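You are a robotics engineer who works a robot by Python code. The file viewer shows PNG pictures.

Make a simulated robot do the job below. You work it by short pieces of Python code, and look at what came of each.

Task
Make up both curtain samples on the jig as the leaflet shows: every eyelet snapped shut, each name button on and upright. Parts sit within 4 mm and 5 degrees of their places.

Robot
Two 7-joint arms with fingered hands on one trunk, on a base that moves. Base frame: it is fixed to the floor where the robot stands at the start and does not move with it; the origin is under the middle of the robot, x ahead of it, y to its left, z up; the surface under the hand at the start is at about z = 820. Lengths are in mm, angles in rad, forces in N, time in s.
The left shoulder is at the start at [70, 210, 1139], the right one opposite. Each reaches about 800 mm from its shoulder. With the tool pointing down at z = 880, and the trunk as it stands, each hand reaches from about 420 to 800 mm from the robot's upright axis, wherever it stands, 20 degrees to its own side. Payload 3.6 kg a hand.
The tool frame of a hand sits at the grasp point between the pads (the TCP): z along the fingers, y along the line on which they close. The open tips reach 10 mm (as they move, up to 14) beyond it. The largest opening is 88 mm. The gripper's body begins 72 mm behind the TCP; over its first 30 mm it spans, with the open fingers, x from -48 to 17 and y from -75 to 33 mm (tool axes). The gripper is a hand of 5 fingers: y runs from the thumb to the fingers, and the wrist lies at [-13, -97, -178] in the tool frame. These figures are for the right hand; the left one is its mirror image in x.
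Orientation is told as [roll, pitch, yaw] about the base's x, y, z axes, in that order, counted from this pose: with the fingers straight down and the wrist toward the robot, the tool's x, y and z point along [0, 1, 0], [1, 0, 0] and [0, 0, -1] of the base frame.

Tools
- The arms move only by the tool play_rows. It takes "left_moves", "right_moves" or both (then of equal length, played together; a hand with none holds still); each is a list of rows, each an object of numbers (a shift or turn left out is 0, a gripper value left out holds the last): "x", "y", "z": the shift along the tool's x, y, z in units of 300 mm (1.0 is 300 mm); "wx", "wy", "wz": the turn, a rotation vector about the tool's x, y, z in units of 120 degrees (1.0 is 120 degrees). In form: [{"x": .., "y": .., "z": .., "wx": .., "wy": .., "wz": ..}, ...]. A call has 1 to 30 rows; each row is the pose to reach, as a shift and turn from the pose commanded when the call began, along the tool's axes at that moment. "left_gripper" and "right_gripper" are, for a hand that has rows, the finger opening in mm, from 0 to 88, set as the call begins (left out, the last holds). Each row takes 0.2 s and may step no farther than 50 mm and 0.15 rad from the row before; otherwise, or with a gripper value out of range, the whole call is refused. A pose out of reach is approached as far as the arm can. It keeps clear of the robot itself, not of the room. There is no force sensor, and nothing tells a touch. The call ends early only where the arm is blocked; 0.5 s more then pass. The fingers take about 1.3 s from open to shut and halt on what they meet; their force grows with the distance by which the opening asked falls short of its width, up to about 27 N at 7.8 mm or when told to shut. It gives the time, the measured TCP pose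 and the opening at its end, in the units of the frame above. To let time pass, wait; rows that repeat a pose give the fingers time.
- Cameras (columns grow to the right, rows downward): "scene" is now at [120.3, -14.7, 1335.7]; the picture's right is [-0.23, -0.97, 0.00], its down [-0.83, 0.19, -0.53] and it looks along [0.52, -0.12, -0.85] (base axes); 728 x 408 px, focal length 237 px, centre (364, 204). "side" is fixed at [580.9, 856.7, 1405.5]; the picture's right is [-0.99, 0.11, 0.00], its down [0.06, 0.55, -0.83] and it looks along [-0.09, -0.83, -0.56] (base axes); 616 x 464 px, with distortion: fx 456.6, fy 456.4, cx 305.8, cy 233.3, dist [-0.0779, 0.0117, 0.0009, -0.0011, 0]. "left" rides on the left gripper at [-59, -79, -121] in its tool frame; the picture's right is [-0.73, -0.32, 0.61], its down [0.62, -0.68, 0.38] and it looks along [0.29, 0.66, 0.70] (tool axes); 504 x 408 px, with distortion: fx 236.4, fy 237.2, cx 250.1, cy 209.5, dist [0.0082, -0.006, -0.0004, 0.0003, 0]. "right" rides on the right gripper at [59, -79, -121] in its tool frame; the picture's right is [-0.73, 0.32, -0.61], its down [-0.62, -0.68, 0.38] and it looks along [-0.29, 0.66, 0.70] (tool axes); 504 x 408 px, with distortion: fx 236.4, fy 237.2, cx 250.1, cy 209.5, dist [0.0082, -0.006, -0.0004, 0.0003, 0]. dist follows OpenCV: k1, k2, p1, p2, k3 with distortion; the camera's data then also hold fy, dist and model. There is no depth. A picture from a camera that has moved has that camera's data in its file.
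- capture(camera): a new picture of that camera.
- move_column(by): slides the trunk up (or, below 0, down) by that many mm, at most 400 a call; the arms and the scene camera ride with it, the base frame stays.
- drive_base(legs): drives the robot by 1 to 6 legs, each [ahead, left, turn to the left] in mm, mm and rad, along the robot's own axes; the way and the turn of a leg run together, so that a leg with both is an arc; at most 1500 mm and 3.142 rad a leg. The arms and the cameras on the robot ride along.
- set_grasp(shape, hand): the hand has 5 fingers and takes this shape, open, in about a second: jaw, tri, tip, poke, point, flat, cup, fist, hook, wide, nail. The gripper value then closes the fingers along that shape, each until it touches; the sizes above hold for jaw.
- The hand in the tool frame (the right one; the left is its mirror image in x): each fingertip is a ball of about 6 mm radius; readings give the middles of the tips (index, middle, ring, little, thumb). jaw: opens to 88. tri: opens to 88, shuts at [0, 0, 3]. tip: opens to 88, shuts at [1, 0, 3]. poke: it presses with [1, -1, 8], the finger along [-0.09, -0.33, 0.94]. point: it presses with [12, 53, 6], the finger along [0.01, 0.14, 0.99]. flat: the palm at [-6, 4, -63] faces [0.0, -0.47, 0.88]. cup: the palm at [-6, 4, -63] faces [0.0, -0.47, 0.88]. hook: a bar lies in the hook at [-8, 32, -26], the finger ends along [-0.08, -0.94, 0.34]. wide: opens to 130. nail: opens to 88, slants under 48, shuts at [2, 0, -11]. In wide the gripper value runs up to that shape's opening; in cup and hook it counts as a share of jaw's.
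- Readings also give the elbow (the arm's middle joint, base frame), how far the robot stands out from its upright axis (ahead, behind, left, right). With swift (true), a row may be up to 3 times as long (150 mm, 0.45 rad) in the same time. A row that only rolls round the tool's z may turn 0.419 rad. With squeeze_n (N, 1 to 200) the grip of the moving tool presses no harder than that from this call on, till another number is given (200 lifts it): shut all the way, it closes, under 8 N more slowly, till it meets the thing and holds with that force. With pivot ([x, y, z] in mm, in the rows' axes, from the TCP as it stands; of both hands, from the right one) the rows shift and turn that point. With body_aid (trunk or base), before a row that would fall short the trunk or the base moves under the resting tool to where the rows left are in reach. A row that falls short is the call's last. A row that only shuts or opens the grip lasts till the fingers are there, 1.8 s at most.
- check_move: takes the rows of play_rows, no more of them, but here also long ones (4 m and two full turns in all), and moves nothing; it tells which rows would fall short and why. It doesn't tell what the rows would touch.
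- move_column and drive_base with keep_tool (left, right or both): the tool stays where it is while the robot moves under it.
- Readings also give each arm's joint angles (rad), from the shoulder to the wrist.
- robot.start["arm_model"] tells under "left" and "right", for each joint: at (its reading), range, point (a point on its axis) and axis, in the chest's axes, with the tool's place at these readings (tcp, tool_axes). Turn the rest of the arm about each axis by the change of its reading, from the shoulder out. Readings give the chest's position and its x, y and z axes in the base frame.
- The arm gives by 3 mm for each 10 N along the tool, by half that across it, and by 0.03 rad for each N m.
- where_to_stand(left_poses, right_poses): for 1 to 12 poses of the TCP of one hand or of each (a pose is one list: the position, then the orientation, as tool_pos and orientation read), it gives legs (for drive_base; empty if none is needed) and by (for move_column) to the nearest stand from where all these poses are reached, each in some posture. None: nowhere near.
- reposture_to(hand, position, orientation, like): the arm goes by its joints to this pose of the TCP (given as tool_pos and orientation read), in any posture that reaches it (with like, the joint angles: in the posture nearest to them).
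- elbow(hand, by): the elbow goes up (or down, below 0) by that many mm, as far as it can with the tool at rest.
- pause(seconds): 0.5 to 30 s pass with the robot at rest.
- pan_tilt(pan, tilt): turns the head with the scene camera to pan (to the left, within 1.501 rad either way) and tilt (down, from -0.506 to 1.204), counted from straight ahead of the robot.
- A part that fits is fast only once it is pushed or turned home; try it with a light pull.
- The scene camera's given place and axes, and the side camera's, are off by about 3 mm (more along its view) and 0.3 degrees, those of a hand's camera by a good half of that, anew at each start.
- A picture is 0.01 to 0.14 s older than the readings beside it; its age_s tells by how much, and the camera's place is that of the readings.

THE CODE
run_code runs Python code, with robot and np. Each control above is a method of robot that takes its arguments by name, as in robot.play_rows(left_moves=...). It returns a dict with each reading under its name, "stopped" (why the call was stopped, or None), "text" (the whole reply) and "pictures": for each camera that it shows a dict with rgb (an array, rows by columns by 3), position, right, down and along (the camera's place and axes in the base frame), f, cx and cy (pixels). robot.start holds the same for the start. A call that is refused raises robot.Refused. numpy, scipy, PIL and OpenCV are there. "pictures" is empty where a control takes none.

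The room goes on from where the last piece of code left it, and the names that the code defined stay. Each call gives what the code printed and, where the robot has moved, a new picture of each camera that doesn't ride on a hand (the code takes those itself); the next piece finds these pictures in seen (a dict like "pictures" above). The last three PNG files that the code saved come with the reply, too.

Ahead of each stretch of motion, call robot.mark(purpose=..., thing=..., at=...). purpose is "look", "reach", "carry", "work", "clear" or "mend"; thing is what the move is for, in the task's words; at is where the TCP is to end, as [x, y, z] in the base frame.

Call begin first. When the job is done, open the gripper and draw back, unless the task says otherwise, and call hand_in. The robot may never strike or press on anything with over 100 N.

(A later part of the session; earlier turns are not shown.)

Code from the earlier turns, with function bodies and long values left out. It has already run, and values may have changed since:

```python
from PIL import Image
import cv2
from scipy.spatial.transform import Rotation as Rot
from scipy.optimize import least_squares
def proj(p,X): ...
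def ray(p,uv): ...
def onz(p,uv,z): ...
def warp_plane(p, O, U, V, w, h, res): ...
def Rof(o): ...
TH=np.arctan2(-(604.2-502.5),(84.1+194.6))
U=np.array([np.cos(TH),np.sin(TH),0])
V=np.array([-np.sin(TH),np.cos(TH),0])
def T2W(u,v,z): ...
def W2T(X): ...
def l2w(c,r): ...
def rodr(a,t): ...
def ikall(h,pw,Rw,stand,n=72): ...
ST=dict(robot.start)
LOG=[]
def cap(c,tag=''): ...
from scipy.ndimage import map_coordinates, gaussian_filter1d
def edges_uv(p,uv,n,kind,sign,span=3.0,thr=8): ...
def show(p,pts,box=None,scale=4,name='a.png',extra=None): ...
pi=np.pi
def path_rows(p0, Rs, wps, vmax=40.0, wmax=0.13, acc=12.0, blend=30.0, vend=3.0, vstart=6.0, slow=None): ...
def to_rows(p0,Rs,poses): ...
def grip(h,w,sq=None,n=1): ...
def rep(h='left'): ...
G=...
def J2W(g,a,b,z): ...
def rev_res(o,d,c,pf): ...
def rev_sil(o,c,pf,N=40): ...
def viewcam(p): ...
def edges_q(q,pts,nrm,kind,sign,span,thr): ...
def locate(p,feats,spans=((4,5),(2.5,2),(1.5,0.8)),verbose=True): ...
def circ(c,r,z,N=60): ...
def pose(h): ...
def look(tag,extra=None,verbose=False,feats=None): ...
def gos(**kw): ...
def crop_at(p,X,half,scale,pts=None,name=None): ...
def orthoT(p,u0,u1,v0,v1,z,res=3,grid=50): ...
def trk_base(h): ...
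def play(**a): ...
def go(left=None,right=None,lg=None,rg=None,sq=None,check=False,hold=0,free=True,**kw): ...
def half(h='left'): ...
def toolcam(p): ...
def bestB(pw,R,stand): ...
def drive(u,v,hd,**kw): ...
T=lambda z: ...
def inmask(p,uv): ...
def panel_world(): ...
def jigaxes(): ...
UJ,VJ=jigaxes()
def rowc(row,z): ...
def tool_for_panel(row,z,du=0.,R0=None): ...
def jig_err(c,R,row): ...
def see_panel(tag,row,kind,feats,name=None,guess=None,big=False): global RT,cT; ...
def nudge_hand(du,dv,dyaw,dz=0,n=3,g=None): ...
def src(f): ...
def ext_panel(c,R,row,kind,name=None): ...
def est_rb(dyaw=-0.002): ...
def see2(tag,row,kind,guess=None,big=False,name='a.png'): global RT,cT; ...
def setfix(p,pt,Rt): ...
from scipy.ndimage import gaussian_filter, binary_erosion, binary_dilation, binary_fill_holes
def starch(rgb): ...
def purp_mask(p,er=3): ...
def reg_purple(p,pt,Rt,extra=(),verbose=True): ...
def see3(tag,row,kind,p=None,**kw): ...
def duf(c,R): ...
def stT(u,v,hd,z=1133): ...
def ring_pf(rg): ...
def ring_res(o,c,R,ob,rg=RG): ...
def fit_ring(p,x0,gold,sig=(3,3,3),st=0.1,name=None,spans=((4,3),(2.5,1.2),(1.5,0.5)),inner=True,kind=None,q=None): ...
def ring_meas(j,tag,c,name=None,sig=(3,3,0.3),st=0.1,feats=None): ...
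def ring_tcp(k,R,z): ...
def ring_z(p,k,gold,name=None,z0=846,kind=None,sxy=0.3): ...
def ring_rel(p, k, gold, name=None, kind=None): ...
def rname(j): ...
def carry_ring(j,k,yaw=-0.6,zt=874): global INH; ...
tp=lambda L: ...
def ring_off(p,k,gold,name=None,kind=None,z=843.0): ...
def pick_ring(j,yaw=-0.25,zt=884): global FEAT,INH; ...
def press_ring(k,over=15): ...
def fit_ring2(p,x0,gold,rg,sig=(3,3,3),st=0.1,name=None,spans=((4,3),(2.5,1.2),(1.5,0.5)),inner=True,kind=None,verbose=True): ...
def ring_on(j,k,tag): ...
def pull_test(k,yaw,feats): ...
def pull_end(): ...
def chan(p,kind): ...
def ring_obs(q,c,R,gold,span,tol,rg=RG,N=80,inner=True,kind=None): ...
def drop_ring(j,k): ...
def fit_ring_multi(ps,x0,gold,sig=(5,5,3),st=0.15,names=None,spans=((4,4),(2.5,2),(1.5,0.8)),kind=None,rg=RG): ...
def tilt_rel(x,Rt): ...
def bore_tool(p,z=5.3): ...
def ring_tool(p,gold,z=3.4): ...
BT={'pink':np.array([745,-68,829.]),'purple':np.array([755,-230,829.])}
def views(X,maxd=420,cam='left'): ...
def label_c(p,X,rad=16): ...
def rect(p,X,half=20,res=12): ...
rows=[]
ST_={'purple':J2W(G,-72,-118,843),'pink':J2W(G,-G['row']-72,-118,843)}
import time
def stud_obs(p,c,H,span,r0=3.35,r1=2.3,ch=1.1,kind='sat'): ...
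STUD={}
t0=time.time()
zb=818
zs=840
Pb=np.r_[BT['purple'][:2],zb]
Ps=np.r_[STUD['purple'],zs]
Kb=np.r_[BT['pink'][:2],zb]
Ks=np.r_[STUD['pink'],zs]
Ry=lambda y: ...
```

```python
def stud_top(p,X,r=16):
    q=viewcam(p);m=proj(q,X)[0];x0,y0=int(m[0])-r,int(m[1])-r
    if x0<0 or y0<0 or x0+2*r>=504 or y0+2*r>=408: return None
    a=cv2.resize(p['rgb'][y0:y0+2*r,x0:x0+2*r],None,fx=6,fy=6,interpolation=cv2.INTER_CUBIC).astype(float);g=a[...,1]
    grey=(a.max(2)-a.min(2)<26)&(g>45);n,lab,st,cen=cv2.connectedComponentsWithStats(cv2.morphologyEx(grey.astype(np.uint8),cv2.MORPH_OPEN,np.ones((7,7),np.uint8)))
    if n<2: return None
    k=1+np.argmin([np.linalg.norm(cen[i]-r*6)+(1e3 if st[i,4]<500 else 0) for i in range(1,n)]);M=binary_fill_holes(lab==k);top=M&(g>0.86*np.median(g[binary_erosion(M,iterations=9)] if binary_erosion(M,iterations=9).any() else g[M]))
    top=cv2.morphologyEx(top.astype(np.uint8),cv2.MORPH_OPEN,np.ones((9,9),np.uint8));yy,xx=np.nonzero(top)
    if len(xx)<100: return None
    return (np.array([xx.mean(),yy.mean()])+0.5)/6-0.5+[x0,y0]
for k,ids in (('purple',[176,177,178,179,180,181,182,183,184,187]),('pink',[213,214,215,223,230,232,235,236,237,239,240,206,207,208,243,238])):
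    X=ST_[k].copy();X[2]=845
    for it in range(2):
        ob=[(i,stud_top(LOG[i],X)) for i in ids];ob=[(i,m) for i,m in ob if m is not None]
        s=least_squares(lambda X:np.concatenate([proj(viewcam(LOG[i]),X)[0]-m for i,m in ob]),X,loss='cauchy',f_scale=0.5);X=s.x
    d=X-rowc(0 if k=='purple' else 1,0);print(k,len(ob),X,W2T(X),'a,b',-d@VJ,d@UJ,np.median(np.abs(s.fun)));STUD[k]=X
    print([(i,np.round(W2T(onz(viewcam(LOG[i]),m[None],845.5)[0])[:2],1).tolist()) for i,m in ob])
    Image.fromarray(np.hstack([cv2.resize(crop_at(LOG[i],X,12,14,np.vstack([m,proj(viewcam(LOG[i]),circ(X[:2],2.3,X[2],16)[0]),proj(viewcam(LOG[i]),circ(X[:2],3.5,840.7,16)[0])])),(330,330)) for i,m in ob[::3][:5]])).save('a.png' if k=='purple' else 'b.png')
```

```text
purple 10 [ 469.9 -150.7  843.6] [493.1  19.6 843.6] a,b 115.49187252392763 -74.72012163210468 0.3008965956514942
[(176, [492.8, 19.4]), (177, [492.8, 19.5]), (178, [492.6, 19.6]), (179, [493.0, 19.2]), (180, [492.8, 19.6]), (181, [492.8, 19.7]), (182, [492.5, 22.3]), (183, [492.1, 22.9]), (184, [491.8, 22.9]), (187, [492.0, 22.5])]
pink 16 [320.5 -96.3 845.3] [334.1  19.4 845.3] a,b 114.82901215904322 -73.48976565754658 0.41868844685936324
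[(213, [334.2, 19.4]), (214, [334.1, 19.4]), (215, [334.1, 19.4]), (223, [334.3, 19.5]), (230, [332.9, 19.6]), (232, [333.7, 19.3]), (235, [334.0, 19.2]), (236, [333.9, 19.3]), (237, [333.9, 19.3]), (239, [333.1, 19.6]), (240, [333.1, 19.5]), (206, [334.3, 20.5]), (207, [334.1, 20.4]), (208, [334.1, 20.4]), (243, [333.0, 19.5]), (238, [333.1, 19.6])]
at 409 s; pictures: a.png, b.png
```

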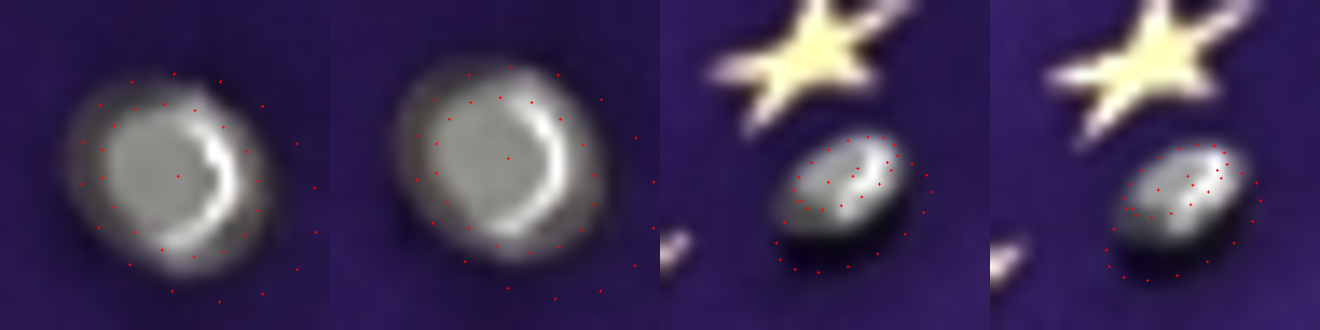

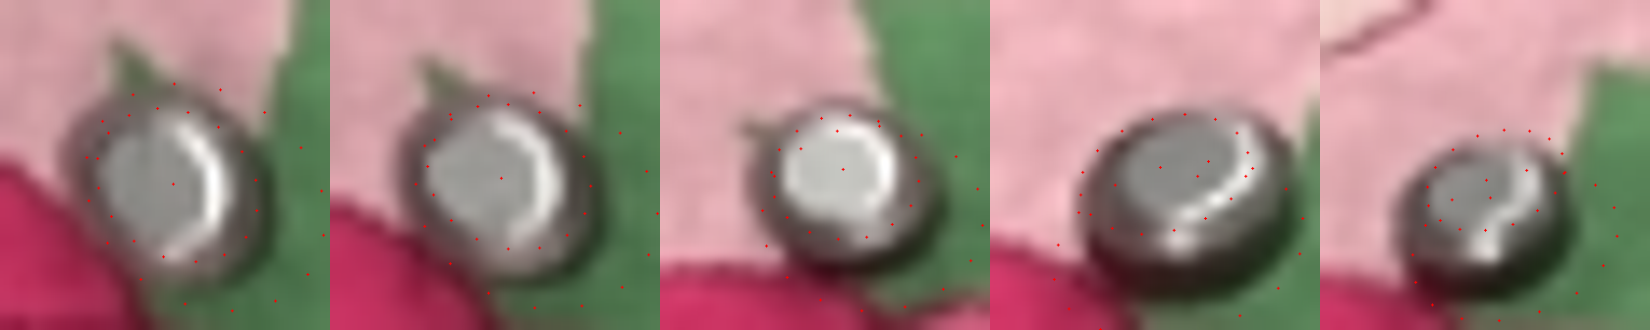

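```python
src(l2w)
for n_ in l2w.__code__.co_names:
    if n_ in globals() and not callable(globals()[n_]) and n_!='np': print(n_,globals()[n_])
sc=cap('scene','leaflet');locate(sc,[('bore',j) for j in range(8)]);sd=cap('side','leaflet');sd['fix']=LOG[1]['fix']
show(sc,None,(170,20,370,170),6,'a.png');show(sd,None,(60,100,260,290),5,'b.png')
Image.fromarray(np.hstack([orthoT(LOG[218],620,900,0,330,821,2.5),orthoT(sc,620,900,0,330,821,2.5)])).save('c.png')
```

```text
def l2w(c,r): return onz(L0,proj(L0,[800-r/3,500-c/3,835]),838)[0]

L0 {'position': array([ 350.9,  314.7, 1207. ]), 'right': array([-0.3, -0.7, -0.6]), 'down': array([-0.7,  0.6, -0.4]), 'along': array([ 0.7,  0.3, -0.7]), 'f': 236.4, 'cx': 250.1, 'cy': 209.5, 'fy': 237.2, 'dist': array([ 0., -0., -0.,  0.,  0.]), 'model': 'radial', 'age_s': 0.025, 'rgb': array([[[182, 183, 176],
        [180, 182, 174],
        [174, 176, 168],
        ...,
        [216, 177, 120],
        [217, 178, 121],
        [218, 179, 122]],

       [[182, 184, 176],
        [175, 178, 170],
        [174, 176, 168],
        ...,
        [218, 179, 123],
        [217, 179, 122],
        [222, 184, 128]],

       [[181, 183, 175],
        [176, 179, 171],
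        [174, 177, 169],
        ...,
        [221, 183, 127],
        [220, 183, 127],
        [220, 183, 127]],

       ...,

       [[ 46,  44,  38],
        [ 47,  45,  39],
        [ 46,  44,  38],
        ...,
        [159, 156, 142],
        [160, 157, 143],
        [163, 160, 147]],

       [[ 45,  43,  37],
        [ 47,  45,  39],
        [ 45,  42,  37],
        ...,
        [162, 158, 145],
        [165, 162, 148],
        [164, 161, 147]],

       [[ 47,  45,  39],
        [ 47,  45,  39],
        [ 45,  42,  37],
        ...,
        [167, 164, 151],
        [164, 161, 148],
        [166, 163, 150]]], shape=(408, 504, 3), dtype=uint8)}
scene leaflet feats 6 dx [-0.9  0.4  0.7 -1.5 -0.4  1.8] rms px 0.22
at 409 s; pictures: a.png, b.png, c.png
```

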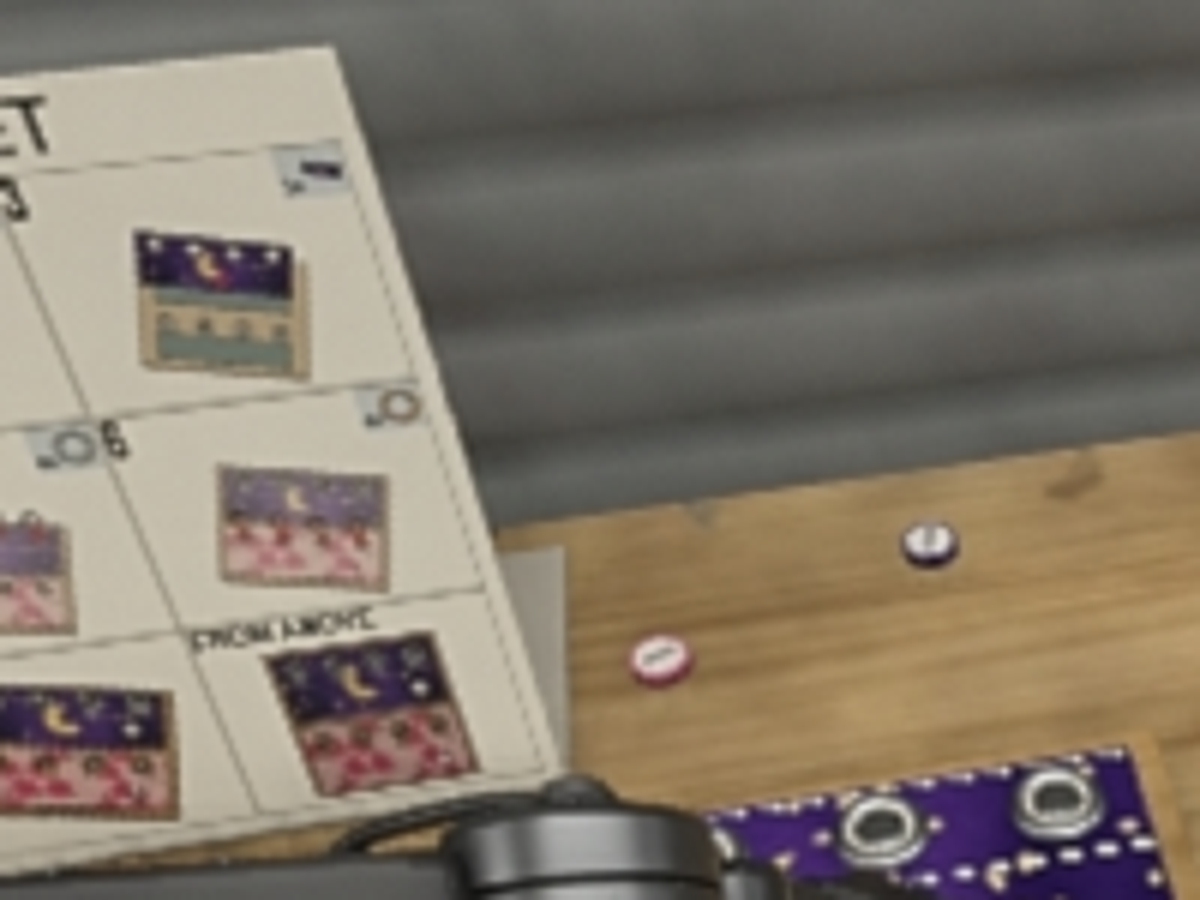

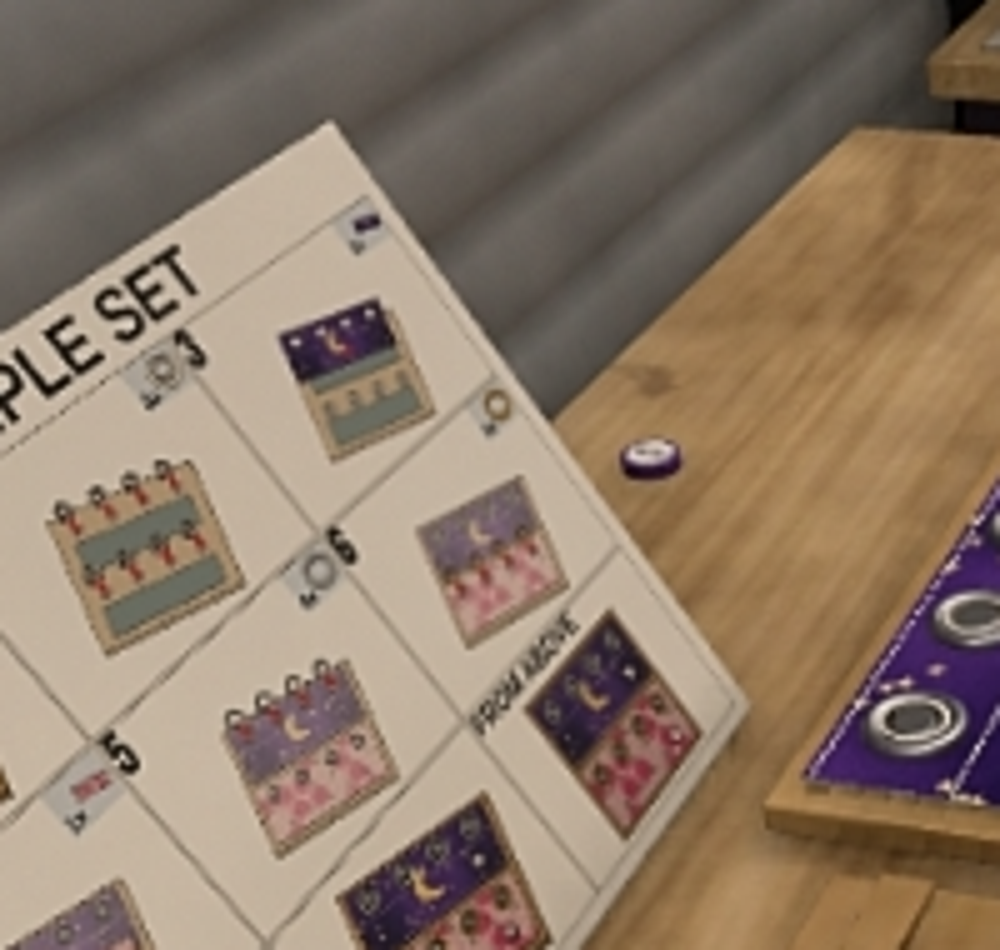

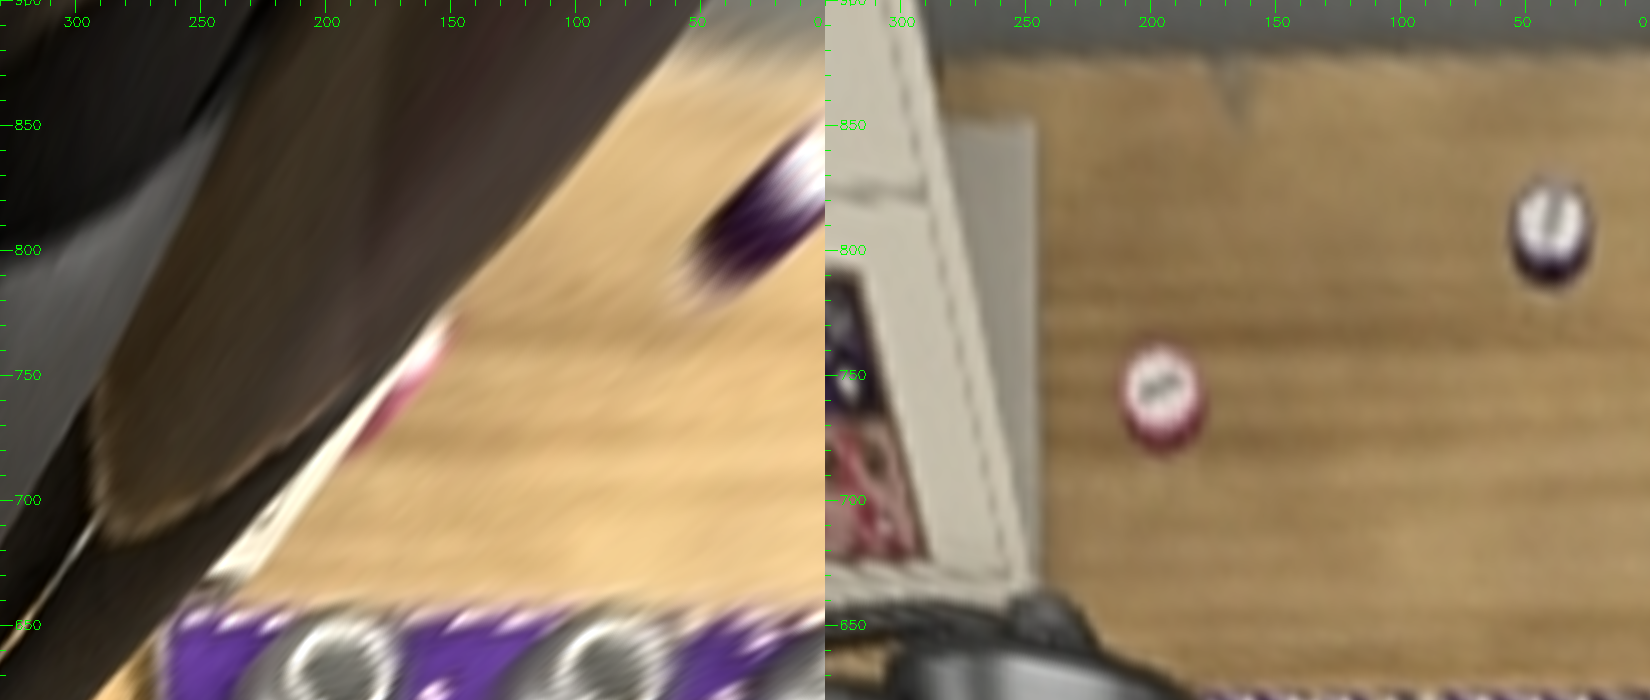

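```python
def tri2(obs):
    return least_squares(lambda X:np.concatenate([proj(viewcam(p),X)[0]-m for p,m in obs]),T2W(750,244,950)).x
Ltop=W2T(tri2([(sc,np.array([170+330/6-.5,20+47/6-.5])),(sd,np.array([60+330/5-.5,100+122/5-.5]))]));Lbot=W2T(onz(viewcam(sd),np.array([[60+748/5-.5,100+705/5-.5]]),824)[0]);print(Ltop,Lbot)
def leaf_clear(P):
    T=np.array([W2T(x) for x in P]);a=np.array([Ltop[0]-Lbot[0],Ltop[2]-Lbot[2]]);L=np.linalg.norm(a);a/=L;d=T[:,[0,2]]-Lbot[[0,2]];s=np.clip(d@a,0,L);dp=np.linalg.norm(d-s[:,None]*a,axis=1)
    return np.hypot(dp,np.maximum(0,243-T[:,1]))
# hand proxy (left): side faces of palm, knuckles, curled fingers, wrist
HP=[np.array([x,y,z],float) for x in(-17,48) for y in np.linspace(-75,33,12) for z in(-72,-87,-102)]
HP+=[np.array([48,y,z],float) for y in np.linspace(-15,45,7) for z in(-45,-60)]
for f in np.linspace(0,1,8):
    c=np.array([13,-30,-105])*(1-f)+np.array([13,-97,-178])*f
    HP+=[c+np.array([38*np.cos(a),38*np.sin(a)*0.74,-38*np.sin(a)*0.67]) for a in np.linspace(0,2*pi,16)]
HP=np.array(HP)
for yw in (-0.7,-0.4,-0.2,0,0.2,0.4,0.6):
    print(yw,[round(float(leaf_clear(np.r_[BT['pink'][:2],z]+HP@(rodr(U,lean)@Ry(yw)).T).min()),1) for z,lean in((818,0),(832,0),(818,0.1),(818,0.2))])
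```

```text
[ 801.6  245.4 1087.5] [655.8 239.7 824. ]
-0.7 [0.5, 0.0, 0.9, 0.5]
-0.4 [1.0, 2.1, 0.5, 3.5]
-0.2 [0.3, 0.3, 4.7, 10.8]
0 [3.4, 3.4, 11.4, 18.7]
0.2 [7.5, 6.0, 17.4, 24.8]
0.4 [9.7, 6.2, 17.7, 26.7]
0.6 [9.5, 4.6, 16.0, 23.1]
at 409 s; pictures: none, as the robot has not moved
```

```python
def fit_btn(ps,x0,kind,free=(0,1,2,3,4),spans=(3,2,1.2),names=None,sig=None):
    x=np.array(x0,float);fr=list(free);x00=x.copy()
    for span in spans:
        obs=[]
        for p in ps:
            q=viewcam(p);pf=np.array([[x[2],x[3]],[x[2],x[4]]]);pts,n=rev_sil(q['position'],x[:2],pf,48);uv=edges_q(q,pts,n,kind,1,span,5);uv=uv[~inmask(q,uv)]
            if len(uv)>10: obs.append((p,q['position'],ray(q,uv),uv))
        def F(y):
            z=x.copy();z[fr]=y;pf=np.array([[z[2],z[3]],[z[2],z[4]]])
            return np.concatenate([rev_res(o,d,z[:2],pf)*np.sqrt(np.abs(d[:,2]))*236/np.linalg.norm(o-np.r_[z[:2],z[4]]) for _,o,d,_ in obs])/0.25
        s=least_squares(F,x[fr],loss='cauchy');x[fr]=s.x
    print('  button',W2T(np.r_[x[:2],0])[:2],'r %.2f bottom %.2f top %.2f'%tuple(x[2:]),len(obs),'views, med px %.2f'%(np.median(np.abs(s.fun))*0.25))
    if names: Image.fromarray(np.hstack([cv2.resize(crop_at(p,np.r_[x[:2],x[4]-4],20,8,uv),(320,320)) for p,_,_,uv in obs[::max(1,len(obs)//5)][:5]])).save(names)
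    return x
_chan5=chan
def chan(p,kind):
    a=p['rgb'].astype(float)
    if kind=='g-b': return a[...,1]-a[...,2]
    if kind=='lumx': return a.mean(2)
    return _chan5(p,kind)
BF={}
for k in BT:
    ids=[i for _,i,_ in views(BT[k],620)];BF[k]=fit_btn([LOG[i] for i in ids],[*BT[k][:2],16,821,829.5],'g-b',names='a.png' if k=='pink' else 'b.png')
```

```text
button [736.2 191.4] r 15.66 bottom 818.90 top 827.83 34 views, med px 0.24
  button [798.8  38.2] r 15.03 bottom 820.25 top 828.97 48 views, med px 0.26
at 409 s; pictures: a.png, b.png
```

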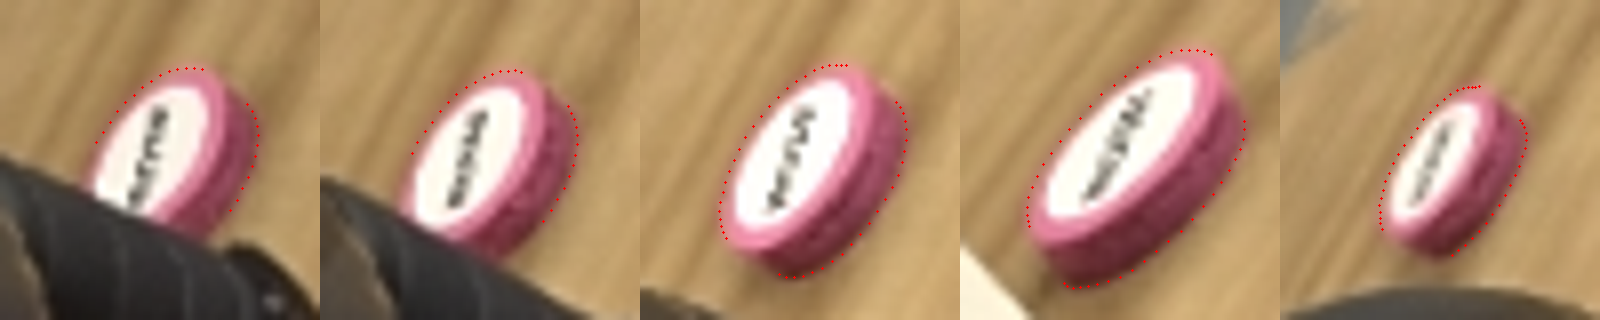

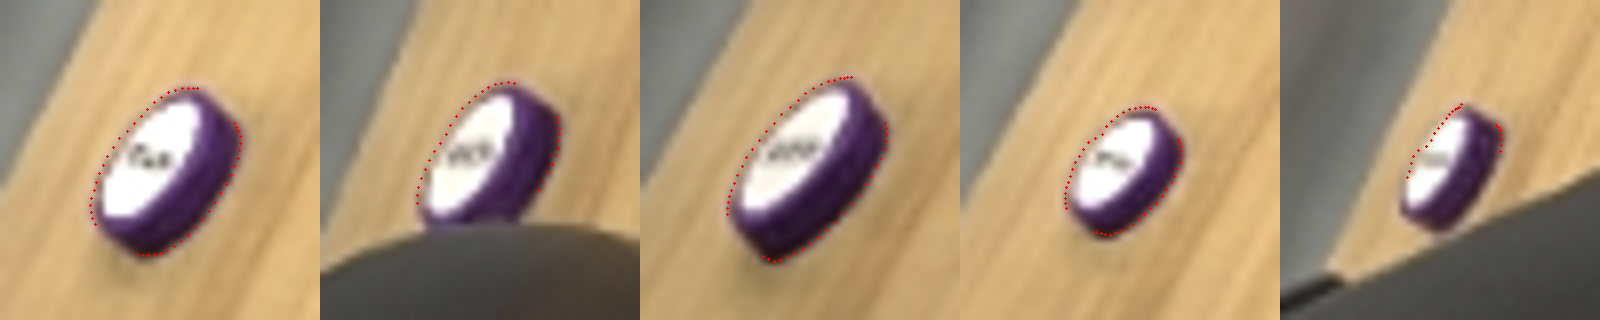

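```python
STUD['pink']=T2W(333.6,19.3,843.6);STUD['purple']=T2W(493.0,19.8,843.6)
BT['pink']=np.r_[BF['pink'][:2],828.8];BT['purple']=np.r_[BF['purple'][:2],828.8]
Kb=np.r_[BT['pink'][:2],817];Ks=np.r_[STUD['pink'][:2],838];RK=rodr(U,0.05)@Ry(0.25)
for stn in [(0,80,0),(15,80,0),(30,80,0),(0,120,-0.1),(15,130,-0.1),(20,160,-0.15),(30,180,-0.1),(40,200,-0.1),(40,160,0),(60,220,0)]:
    s=stT(*stn,z=ST['chest position'][2]);print(stn,bestB(Kb,RK,s),bestB(Kb+[0,0,60],RK,s),bestB(Ks,rodr([0,0,1],-0.38)@RK,s),bestB(Ks+[0,0,30],rodr([0,0,1],-0.38)@RK,s))
```

```text
(0, 80, 0) -1 0.46 0.14 0.18
(15, 80, 0) 0.48 0.49 0.11 0.16
(30, 80, 0) 0.54 0.48 0.09 0.13
(0, 120, -0.1) 0.5 0.48 0.13 0.15
(15, 130, -0.1) 0.5 0.45 0.1 0.11
(20, 160, -0.15) 0.48 0.41 0.06 0.08
(30, 180, -0.1) 0.43 0.41 0.01 0.02
(40, 200, -0.1) 0.41 0.39 -1 -1
(40, 160, 0) 0.35 0.39 -1 -1
(60, 220, 0) 0.2 0.27 -1 -1
at 409 s; pictures: none, as the robot has not moved
```

```python
RKs=rodr([0,0,1],-0.38)@RK;res=[];t0=time.time()
for hd in (0.15,0,-0.15,-0.3,-0.45):
    for u in (-30,-10,10,30):
        for v in (-20,40,100,160):
            if time.time()-t0>110: break
            s=stT(u,v,hd,z=1147);a=bestB(Kb,RK,s)
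            if a>0.2: res.append((bestB(Ks,RKs,s),a,u,v,hd))
res.sort(reverse=True);print(res[:12],time.time()-t0)
s=stT(*res[0][2:],z=1147);Q,mg,EL=ikall('left',Ks,RKs,s);k=(Q[:,4]>0)&(Q[:,0]>0.3)&(Q[:,2]<0);print(np.round(Q[k][np.argmax(mg[k])],2).tolist(),[j['range'] for j in robot.start['arm_model']['left']['joints']] if 'joints' in robot.start['arm_model']['left'] else robot.start['arm_model']['left'])
```

```text
[(0.2, 0.53, -30, 160, -0.3), (0.18, 0.56, 10, 40, 0), (0.18, 0.48, 10, 100, -0.3), (0.18, 0.45, -10, 160, -0.45), (0.17, 0.54, -10, 100, -0.15), (0.17, 0.49, -10, 160, -0.3), (0.16, 0.52, -10, 100, -0.3), (0.16, 0.48, -30, 160, -0.45), (0.16, 0.42, 10, 160, -0.45), (0.15, 0.58, -10, 40, -0.15), (0.15, 0.56, -30, 100, -0.3), (0.14, 0.46, -30, 40, -0.15)] 0.2025282382965088
[1.95, -0.17, -2.32, 2.05, 1.08, -1.21, 2.53] {'at': [0.31364, 2.03453, -0.15219, 2.14623, 1.70763, -0.91595, 0.57352], 'range': [[-1.15192, 2.96706], [-0.40143, 2.56563], [-2.56563, 2.56563], [0.03491, 2.51327], [-2.86234, 2.86234], [-1.41372, 1.41372], [-3.00197, 3.00197]], 'point': [[67.4, 141.4, 0.4], [67.4, 209.3, 0.5], [54.6, 291.6, 39.7], [53.4, 485.5, 136.3], [149.3, 468.4, 141.9], [327.4, 383.3, 125.6], [360.6, 383.3, 81.8]], 'axis': [[0.0, -1.0, -0.0009], [0.9505, -0.0003, 0.3107], [0.1389, -0.8941, -0.4259], [0.1306, 0.4428, -0.887], [-0.8992, 0.4298, 0.0822], [-0.4316, -0.8399, -0.329], [-0.605, -0.001, 0.7962]], 'slides': [False, False, False, False, False, False, False], 'tcp': [425.0, 370.9, -51.8], 'tool_axes': [[-0.0005, 1.0, 0.0009], [1.0, 0.0005, 0.004], [0.004, 0.0009, -1.0]]}
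at 409 s; pictures: none, as the robot has not moved
```

```python
s=stT(-15,130,-0.22,z=1147);print(bestB(Kb,RK,s),bestB(Ks,RKs,s))
ZT=820.0
robot.mark(purpose='reach',thing='pink name button',at=np.r_[BT['pink'][:2],ZT-3.2].tolist())
drive(-15,130,-0.22);rep()
half();p0,R0_=pose('left');hov=np.r_[BT['pink'][:2],ZT+22]
path=[(T2W(560,120,893),Ry(-0.3)),(T2W(715,172,880),RK),(hov-V*2,RK)]
pr=path_rows(p0,R0_,path,blend=40,vmax=45,acc=9,vend=3,vstart=6);print([round(float(leaf_clear(a+HP@R_.T).min())) for a,R_ in pr[1](pr[0])])
print(go(check=True,left=path,blend=40,vmax=45,acc=9,vend=3,vstart=6)['text'][:200])
```

```text
0.54 0.18
stand [-16.8 128.    0. ] -0.2216055920627658 1148.6
left t=410.3 pos [ 405.3 -104.3  875.8] T [416.5  41.  875.8] ori [0.006, 0.004, -1.223] w 48.0 tips [[-0.9, 30.7, -11.4], [6.7, -2.6, -39.8], [0.1, -30.2, -10.7]] err [ 0.   0.2 -3.3]
[278, 268, 252, 230, 204, 177, 151, 125, 101, 77, 56, 37, 27, 20, 15, 13, 12]
every row is in reach
left fingertips at the last pose, as now bent (base frame): [[786.0, -78.0, 851.0], [754.0, -69.0, 880.0], [752.0, -55.0, 888.0], [752.0, -46.0, 893.0], [726.0, -72.0, 850.0]]
at 410 s; pictures: scene, side
```

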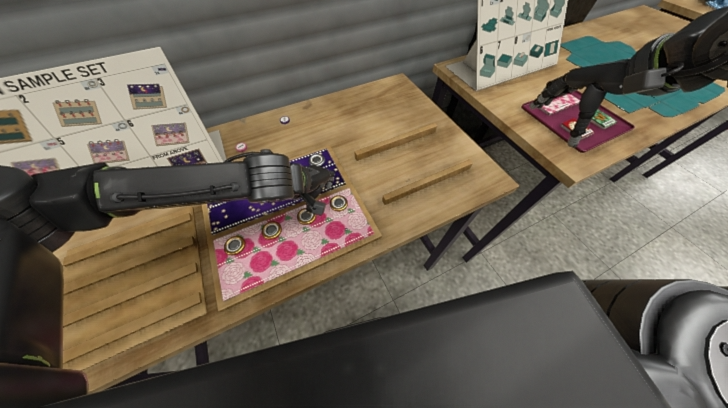

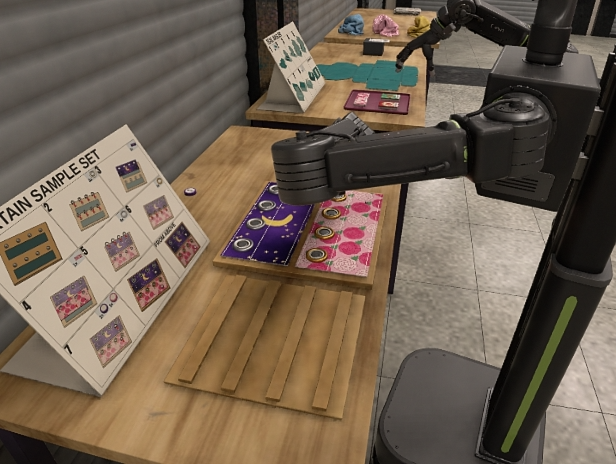

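```python
gos(left=path,blend=40,vmax=45,acc=9,vend=3,vstart=6,lg=44)
p=look('pink btn hover');rep();print([(f,len(uv)) for f,uv,d in p['ob']])
show(p,None,None,2,'a.png')
xb=fit_btn([p],[*BT['pink'][:2],15.2,820,829],'g-b',free=(0,1,2,3))
m=label_c(p,BT['pink']);X=onz(viewcam(p),m[None],829)[0];print(W2T(X));Image.fromarray(np.hstack([rect(p,X,20,18),crop_at(p,X,36,10)])).save('b.png')
```

```text
[246 pink btn hover] nf=0 tool [756.  -73.8 840.5] rpy [  52.  -11. -100.] vs reading [-0.3 -0.4  0.1] vs aim [-0.6  0.6 -1.5] w 43.5
left t=414.2 pos [756.  -73.8 840.5] T [735.5 189.8 840.5] ori [0.051, -0.012, -0.098] w 43.5 tips [[-0.8, 28.1, -11.5], [6.7, -2.6, -39.8], [-0.3, -27.9, -11.2]] err [-0.6  0.6 -1.5]
[]
  button [732.4 192.1] r 15.55 bottom 820.78 top 829.00 1 views, med px 0.07
[732.4 191.6 829. ]
at 414 s; pictures: scene, side, a.png, b.png
```

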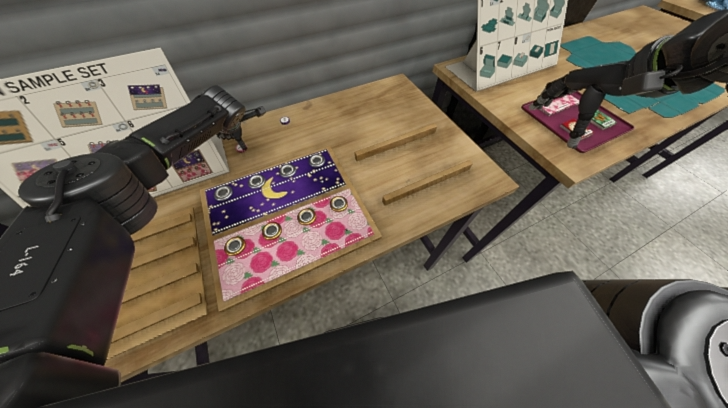

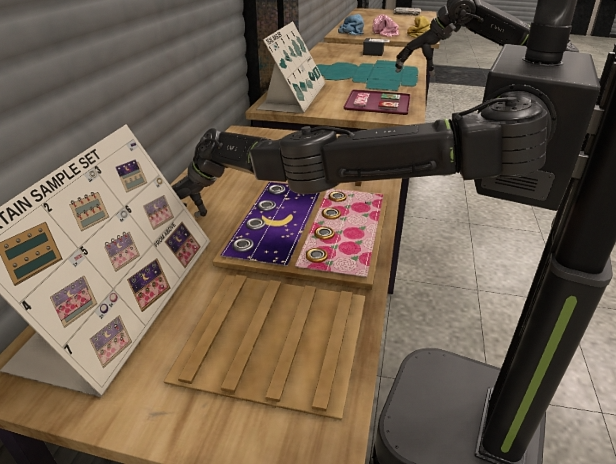

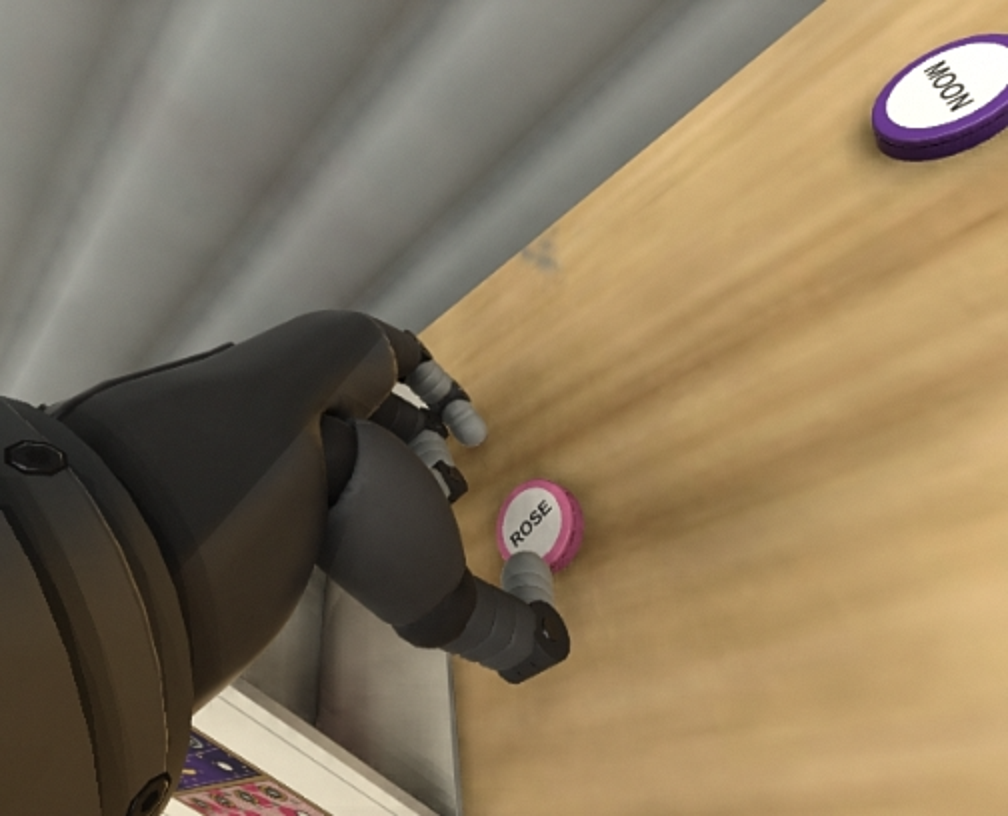

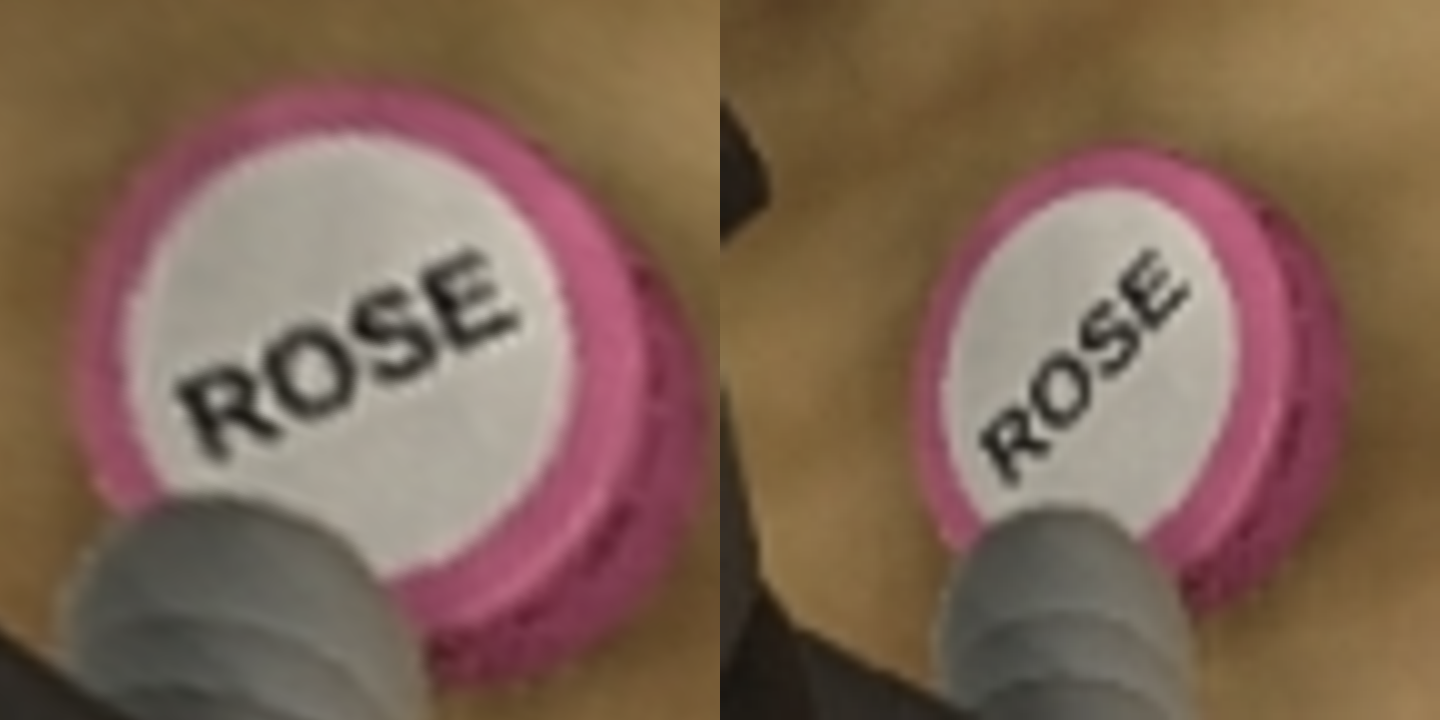

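```python
RL=12.5
def fit_label(q,c0,n0,rl=None,st=0.03,sig=(10,10,10),spans=(4,2,1.2),name=None,p=None):
    rl=rl or RL;n0=np.array(n0,float);e1=np.cross(n0,[0.3,0.5,0.1]);e1/=np.linalg.norm(e1);e2=np.cross(n0,e1);B0=np.c_[e1,e2,n0];x=np.r_[c0,0,0];o=q['position'];c0=np.array(c0,float)
    fr=lambda x:(x[:3],B0@Rot.from_rotvec([x[3],x[4],0]).as_matrix())
    for span in spans:
        c,B=fr(x);a=np.linspace(0,2*pi,90,endpoint=False);nl=np.c_[np.cos(a),np.sin(a),0*a]@B.T;P3=c+rl*nl;uv=proj(q,P3);tn=proj(q,P3+np.cross(B[:,2],nl))-uv;d=proj(q,P3+nl)-uv
        nn=np.c_[-tn[:,1],tn[:,0]];nn*=np.sign((nn*d).sum(1))[:,None];nn/=np.linalg.norm(nn,axis=1,keepdims=True)
        u2=edges_uv(q,uv,nn,'green',-1,span,12)
        a_=q['rgb'].astype(float);dd=u2-proj(q,c)[0];dd/=np.linalg.norm(dd,axis=1,keepdims=True);samp=lambda P_:a_[np.clip(np.round(P_[:,1]).astype(int),0,407),np.clip(np.round(P_[:,0]).astype(int),0,503)]
        out_=samp(u2+dd*1.6);u2=u2[(out_.max(1)-out_[:,1]>18)&(out_[:,2]>out_[:,1]+5)];d=ray(q,u2)
        def F(x):
            c,B=fr(x);r=rev_res(B.T@(o-c),d@B,np.zeros(2),np.array([[rl,0.]]))/0.08;return np.r_[np.sign(r)*np.sqrt(np.log1p(r*r) if span<4 else 2*(np.sqrt(1+r*r)-1))*0.5,x[3:]/st,(x[:3]-c0)/sig]
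        s=least_squares(F,x,x_scale=[1,1,1,.02,.02]);x=s.x
    c,B=fr(x)
    if name: show(q,u2,(proj(q,c)[0][0]-45,proj(q,c)[0][1]-45,proj(q,c)[0][0]+45,proj(q,c)[0][1]+45),8,name)
    return c,B[:,2],len(u2)
_chan6=chan
def chan(p,kind): return p['rgb'][...,1].astype(float) if kind=='green' else _chan6(p,kind)
def text_angle(q,c,n,xref,res=16):
    # angle (ccw about n) of the text line from xref, by the sharpest top and bottom of the capitals
    ex=xref-n*(xref@n);ex/=np.linalg.norm(ex);ey=np.cross(n,ex);h=11.5;im=warp_plane(q,c-ex*h+ey*h,ex,-ey,2*h,2*h,res)[...,1].astype(float)
    yy,xx=np.mgrid[:im.shape[0],:im.shape[1]]/res;X=xx-h;Y=h-yy;m=np.hypot(X,Y)<11.2;bg=np.percentile(im[m],70);w=np.clip(bg*0.93-im,0,None)*m
    M=np.array([[(w*X*X).sum(),(w*X*Y).sum()],[(w*X*Y).sum(),(w*Y*Y).sum()]]);a=0.5*np.arctan2(2*M[0,1],M[0,0]-M[1,1])
    for it in range(3):
        band=np.abs(-np.sin(a)*X+np.cos(a)*Y)<4.2;w2=w*band;mx,my=(w2*X).sum()/w2.sum(),(w2*Y).sum()/w2.sum();x_,y_=X-mx,Y-my;a=0.5*np.arctan2(2*(w2*x_*y_).sum(),(w2*x_*x_).sum()-(w2*y_*y_).sum())
    k=w2>0;best=[]
    for b in a+np.radians(np.arange(-8,8.01,0.25)):
        t=-np.sin(b)*X[k]+np.cos(b)*Y[k];hh=gaussian_filter1d(np.histogram(t,np.arange(-7,7,0.05),weights=w2[k])[0],3);g=np.gradient(hh);best.append((np.sum(np.sort(np.abs(g))[-24:]**2),b))
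    sc_=np.array(best);i=sc_[:,0]>0.97*sc_[:,0].max();return a,np.average(sc_[i,1],weights=sc_[i,0]),im
q=viewcam(p);c,n,N=fit_label(q,X,[0,0,1],st=0.003);print(W2T(c),N);a1,a2,im=text_angle(q,c,n,-VJ);print('ROSE',np.degrees([a1,a2]))
c2,n2,N=fit_label(q,BT['purple'],[0,0,1],st=0.003,spans=(8,4,2,1.2),sig=(10,10,1));print(W2T(c2),N);b1,b2,im2=text_angle(q,c2,n2,-UJ);print('MOON from -U',np.degrees([b1,b2]))
Image.fromarray(np.hstack([im,im2]).astype(np.uint8)).save('b.png')
pt,Rt=pose('left');print('label in tool',Rt.T@(c-pt),'trk',trk_base('left')[0])
```

```text
[732.9 192.9 828.1] 74
ROSE [23.8 24.4]
[796.8  39.7 828.5] 72
MOON from -U [-12.  -11.8]
label in tool [ 3.  -1.8 12.5] trk [756.5 -73.6 842.1]
at 414 s; pictures: b.png
```

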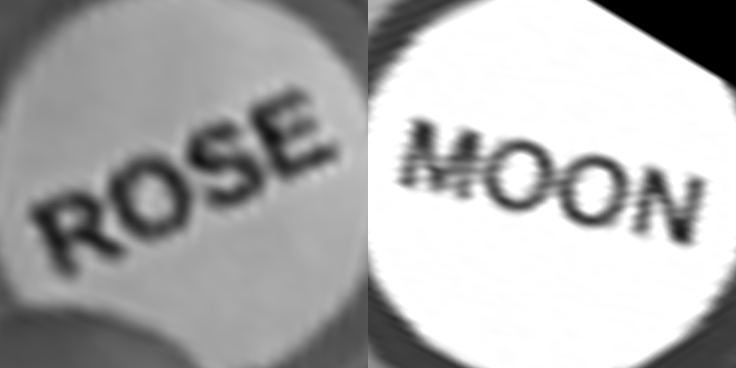

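```python
def lab_tool(tag,c0,name=None,st=0.004):
    p=cap('left',tag);Rt=Rof(ST['left_orientation']);q=toolcam(p);c,n,N=fit_label(q,c0,Rt.T@[0,0,1.],st=st,name=name);tl=np.degrees(np.cross(Rt.T@[0,0,1.],n))[:2]
    a1,a2,im=text_angle(q,c,n,Rt.T@-VJ);print('  [%d %s] label in tool'%(len(LOG)-1,tag),np.round(c,2),'n',N,'tilt',tl,'text %.1f %.1f'%tuple(np.degrees([a1,a2])),'w',ST['left_grip_width'],'z read',ST['left_tool_pos'][2],'tips',np.array(ST['left_fingertips'])[[0,4]].tolist());return p,c,n,(a1+a2)/2
cL=Rt.T@(c-pt);want=np.array([-0.5,0,-10.8]);d=cL-want
play(left_moves=to_rows(np.zeros(3),np.eye(3),[(d*[min(1,f*2),min(1,f*2),f],np.eye(3)) for f in (0.2,0.45,0.7,0.9,1)]),left_gripper=40.0,squeeze_n=2)
p,cL,nL,aL=lab_tool('pink btn low',want,'a.png')
```

```text
[247 pink btn low] label in tool [  0.3  -1.4 -11.1] n 74 tilt [-0. -0.] text 20.8 24.3 w 40.5 z read 815.5 tips [[-0.9, 26.2, -10.6], [-1.3, -27.3, -10.8]]
at 416 s; pictures: scene, side, a.png
```

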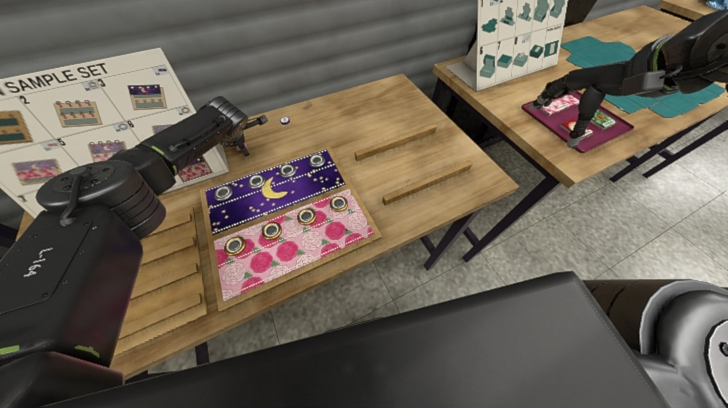

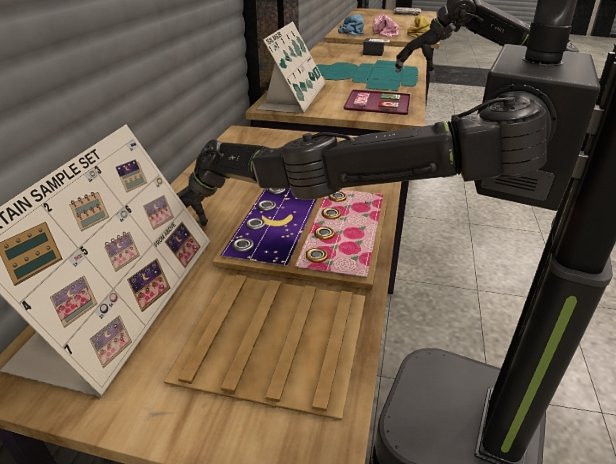

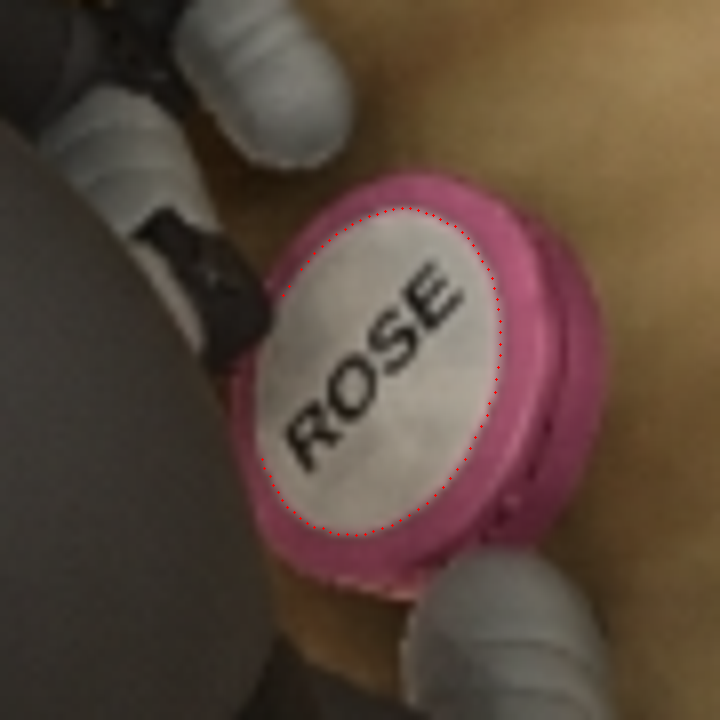

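```python
d=np.array([1.6,-0.8,1.7]);play(left_moves=to_rows(np.zeros(3),np.eye(3),[(d*[1,1,0.4],np.eye(3)),(d,np.eye(3))]))
p,cL,nL,aL=lab_tool('pink btn down',cL-d*0.7,'a.png')
```

```text
[248 pink btn down] label in tool [ -1.4   0.3 -11.8] n 78 tilt [-0. -0.] text 20.6 24.5 w 40.7 z read 815.1 tips [[-0.9, 26.2, -10.6], [-1.3, -27.3, -10.8]]
at 417 s; pictures: scene, side, a.png
```

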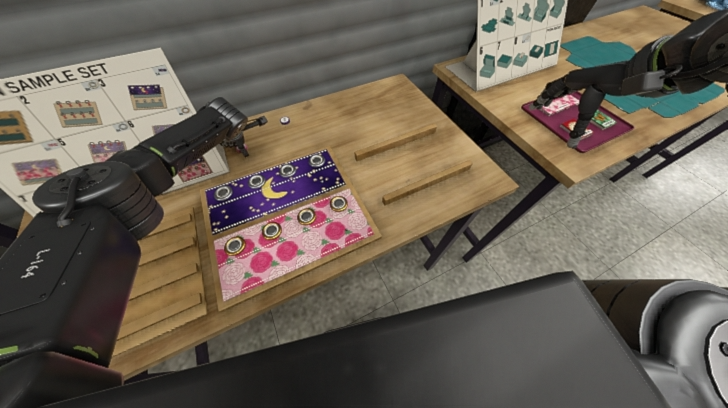

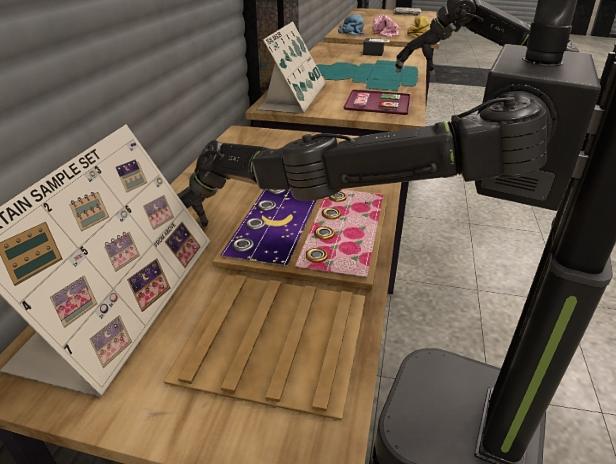

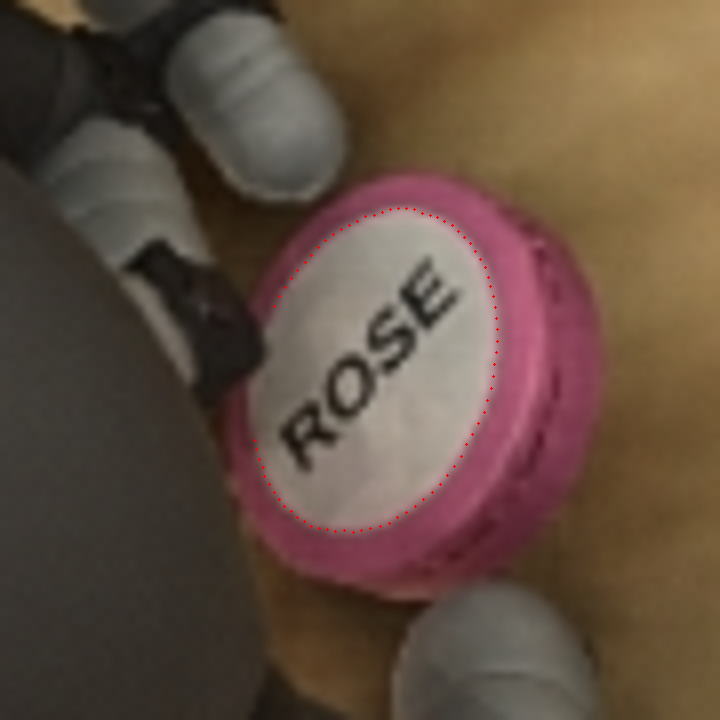

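```python
grip('left',22,sq=2.5);p,cL,nL,aL=lab_tool('pink btn shut',cL,'a.png',st=0.1)
if 24<ST['left_grip_width']<33:
    robot.mark(purpose='carry',thing='pink name button',at=np.r_[STUD['pink'][:2],838].tolist())
    pt,Rt=pose('left');play(left_moves=to_rows(pt,Rt,[(pt+[0,0,dz]-V*dv,Rt) for dz,dv in ((2.5,0),(7,0.5),(11,1.5),(13,2.5))]))
    p,cL,nL,aL=lab_tool('pink btn lift',cL,'b.png',st=0.1)
```

```text
[249 pink btn shut] label in tool [ -1.4  -0.7 -11.4] n 77 tilt [-0.1 -0.1] text 22.5 24.6 w 29.6 z read 815.2 tips [[-0.5, 19.2, -11.3], [-0.7, -24.2, -11.4]]
  [250 pink btn lift] label in tool [ -1.6  -0.1 -11.8] n 77 tilt [ 0.2 -0.1] text 22.1 24.4 w 27.4 z read 827.5 tips [[-0.5, 19.2, -11.3], [-0.7, -22.8, -11.2]]
at 419 s; pictures: scene, side, a.png, b.png
```

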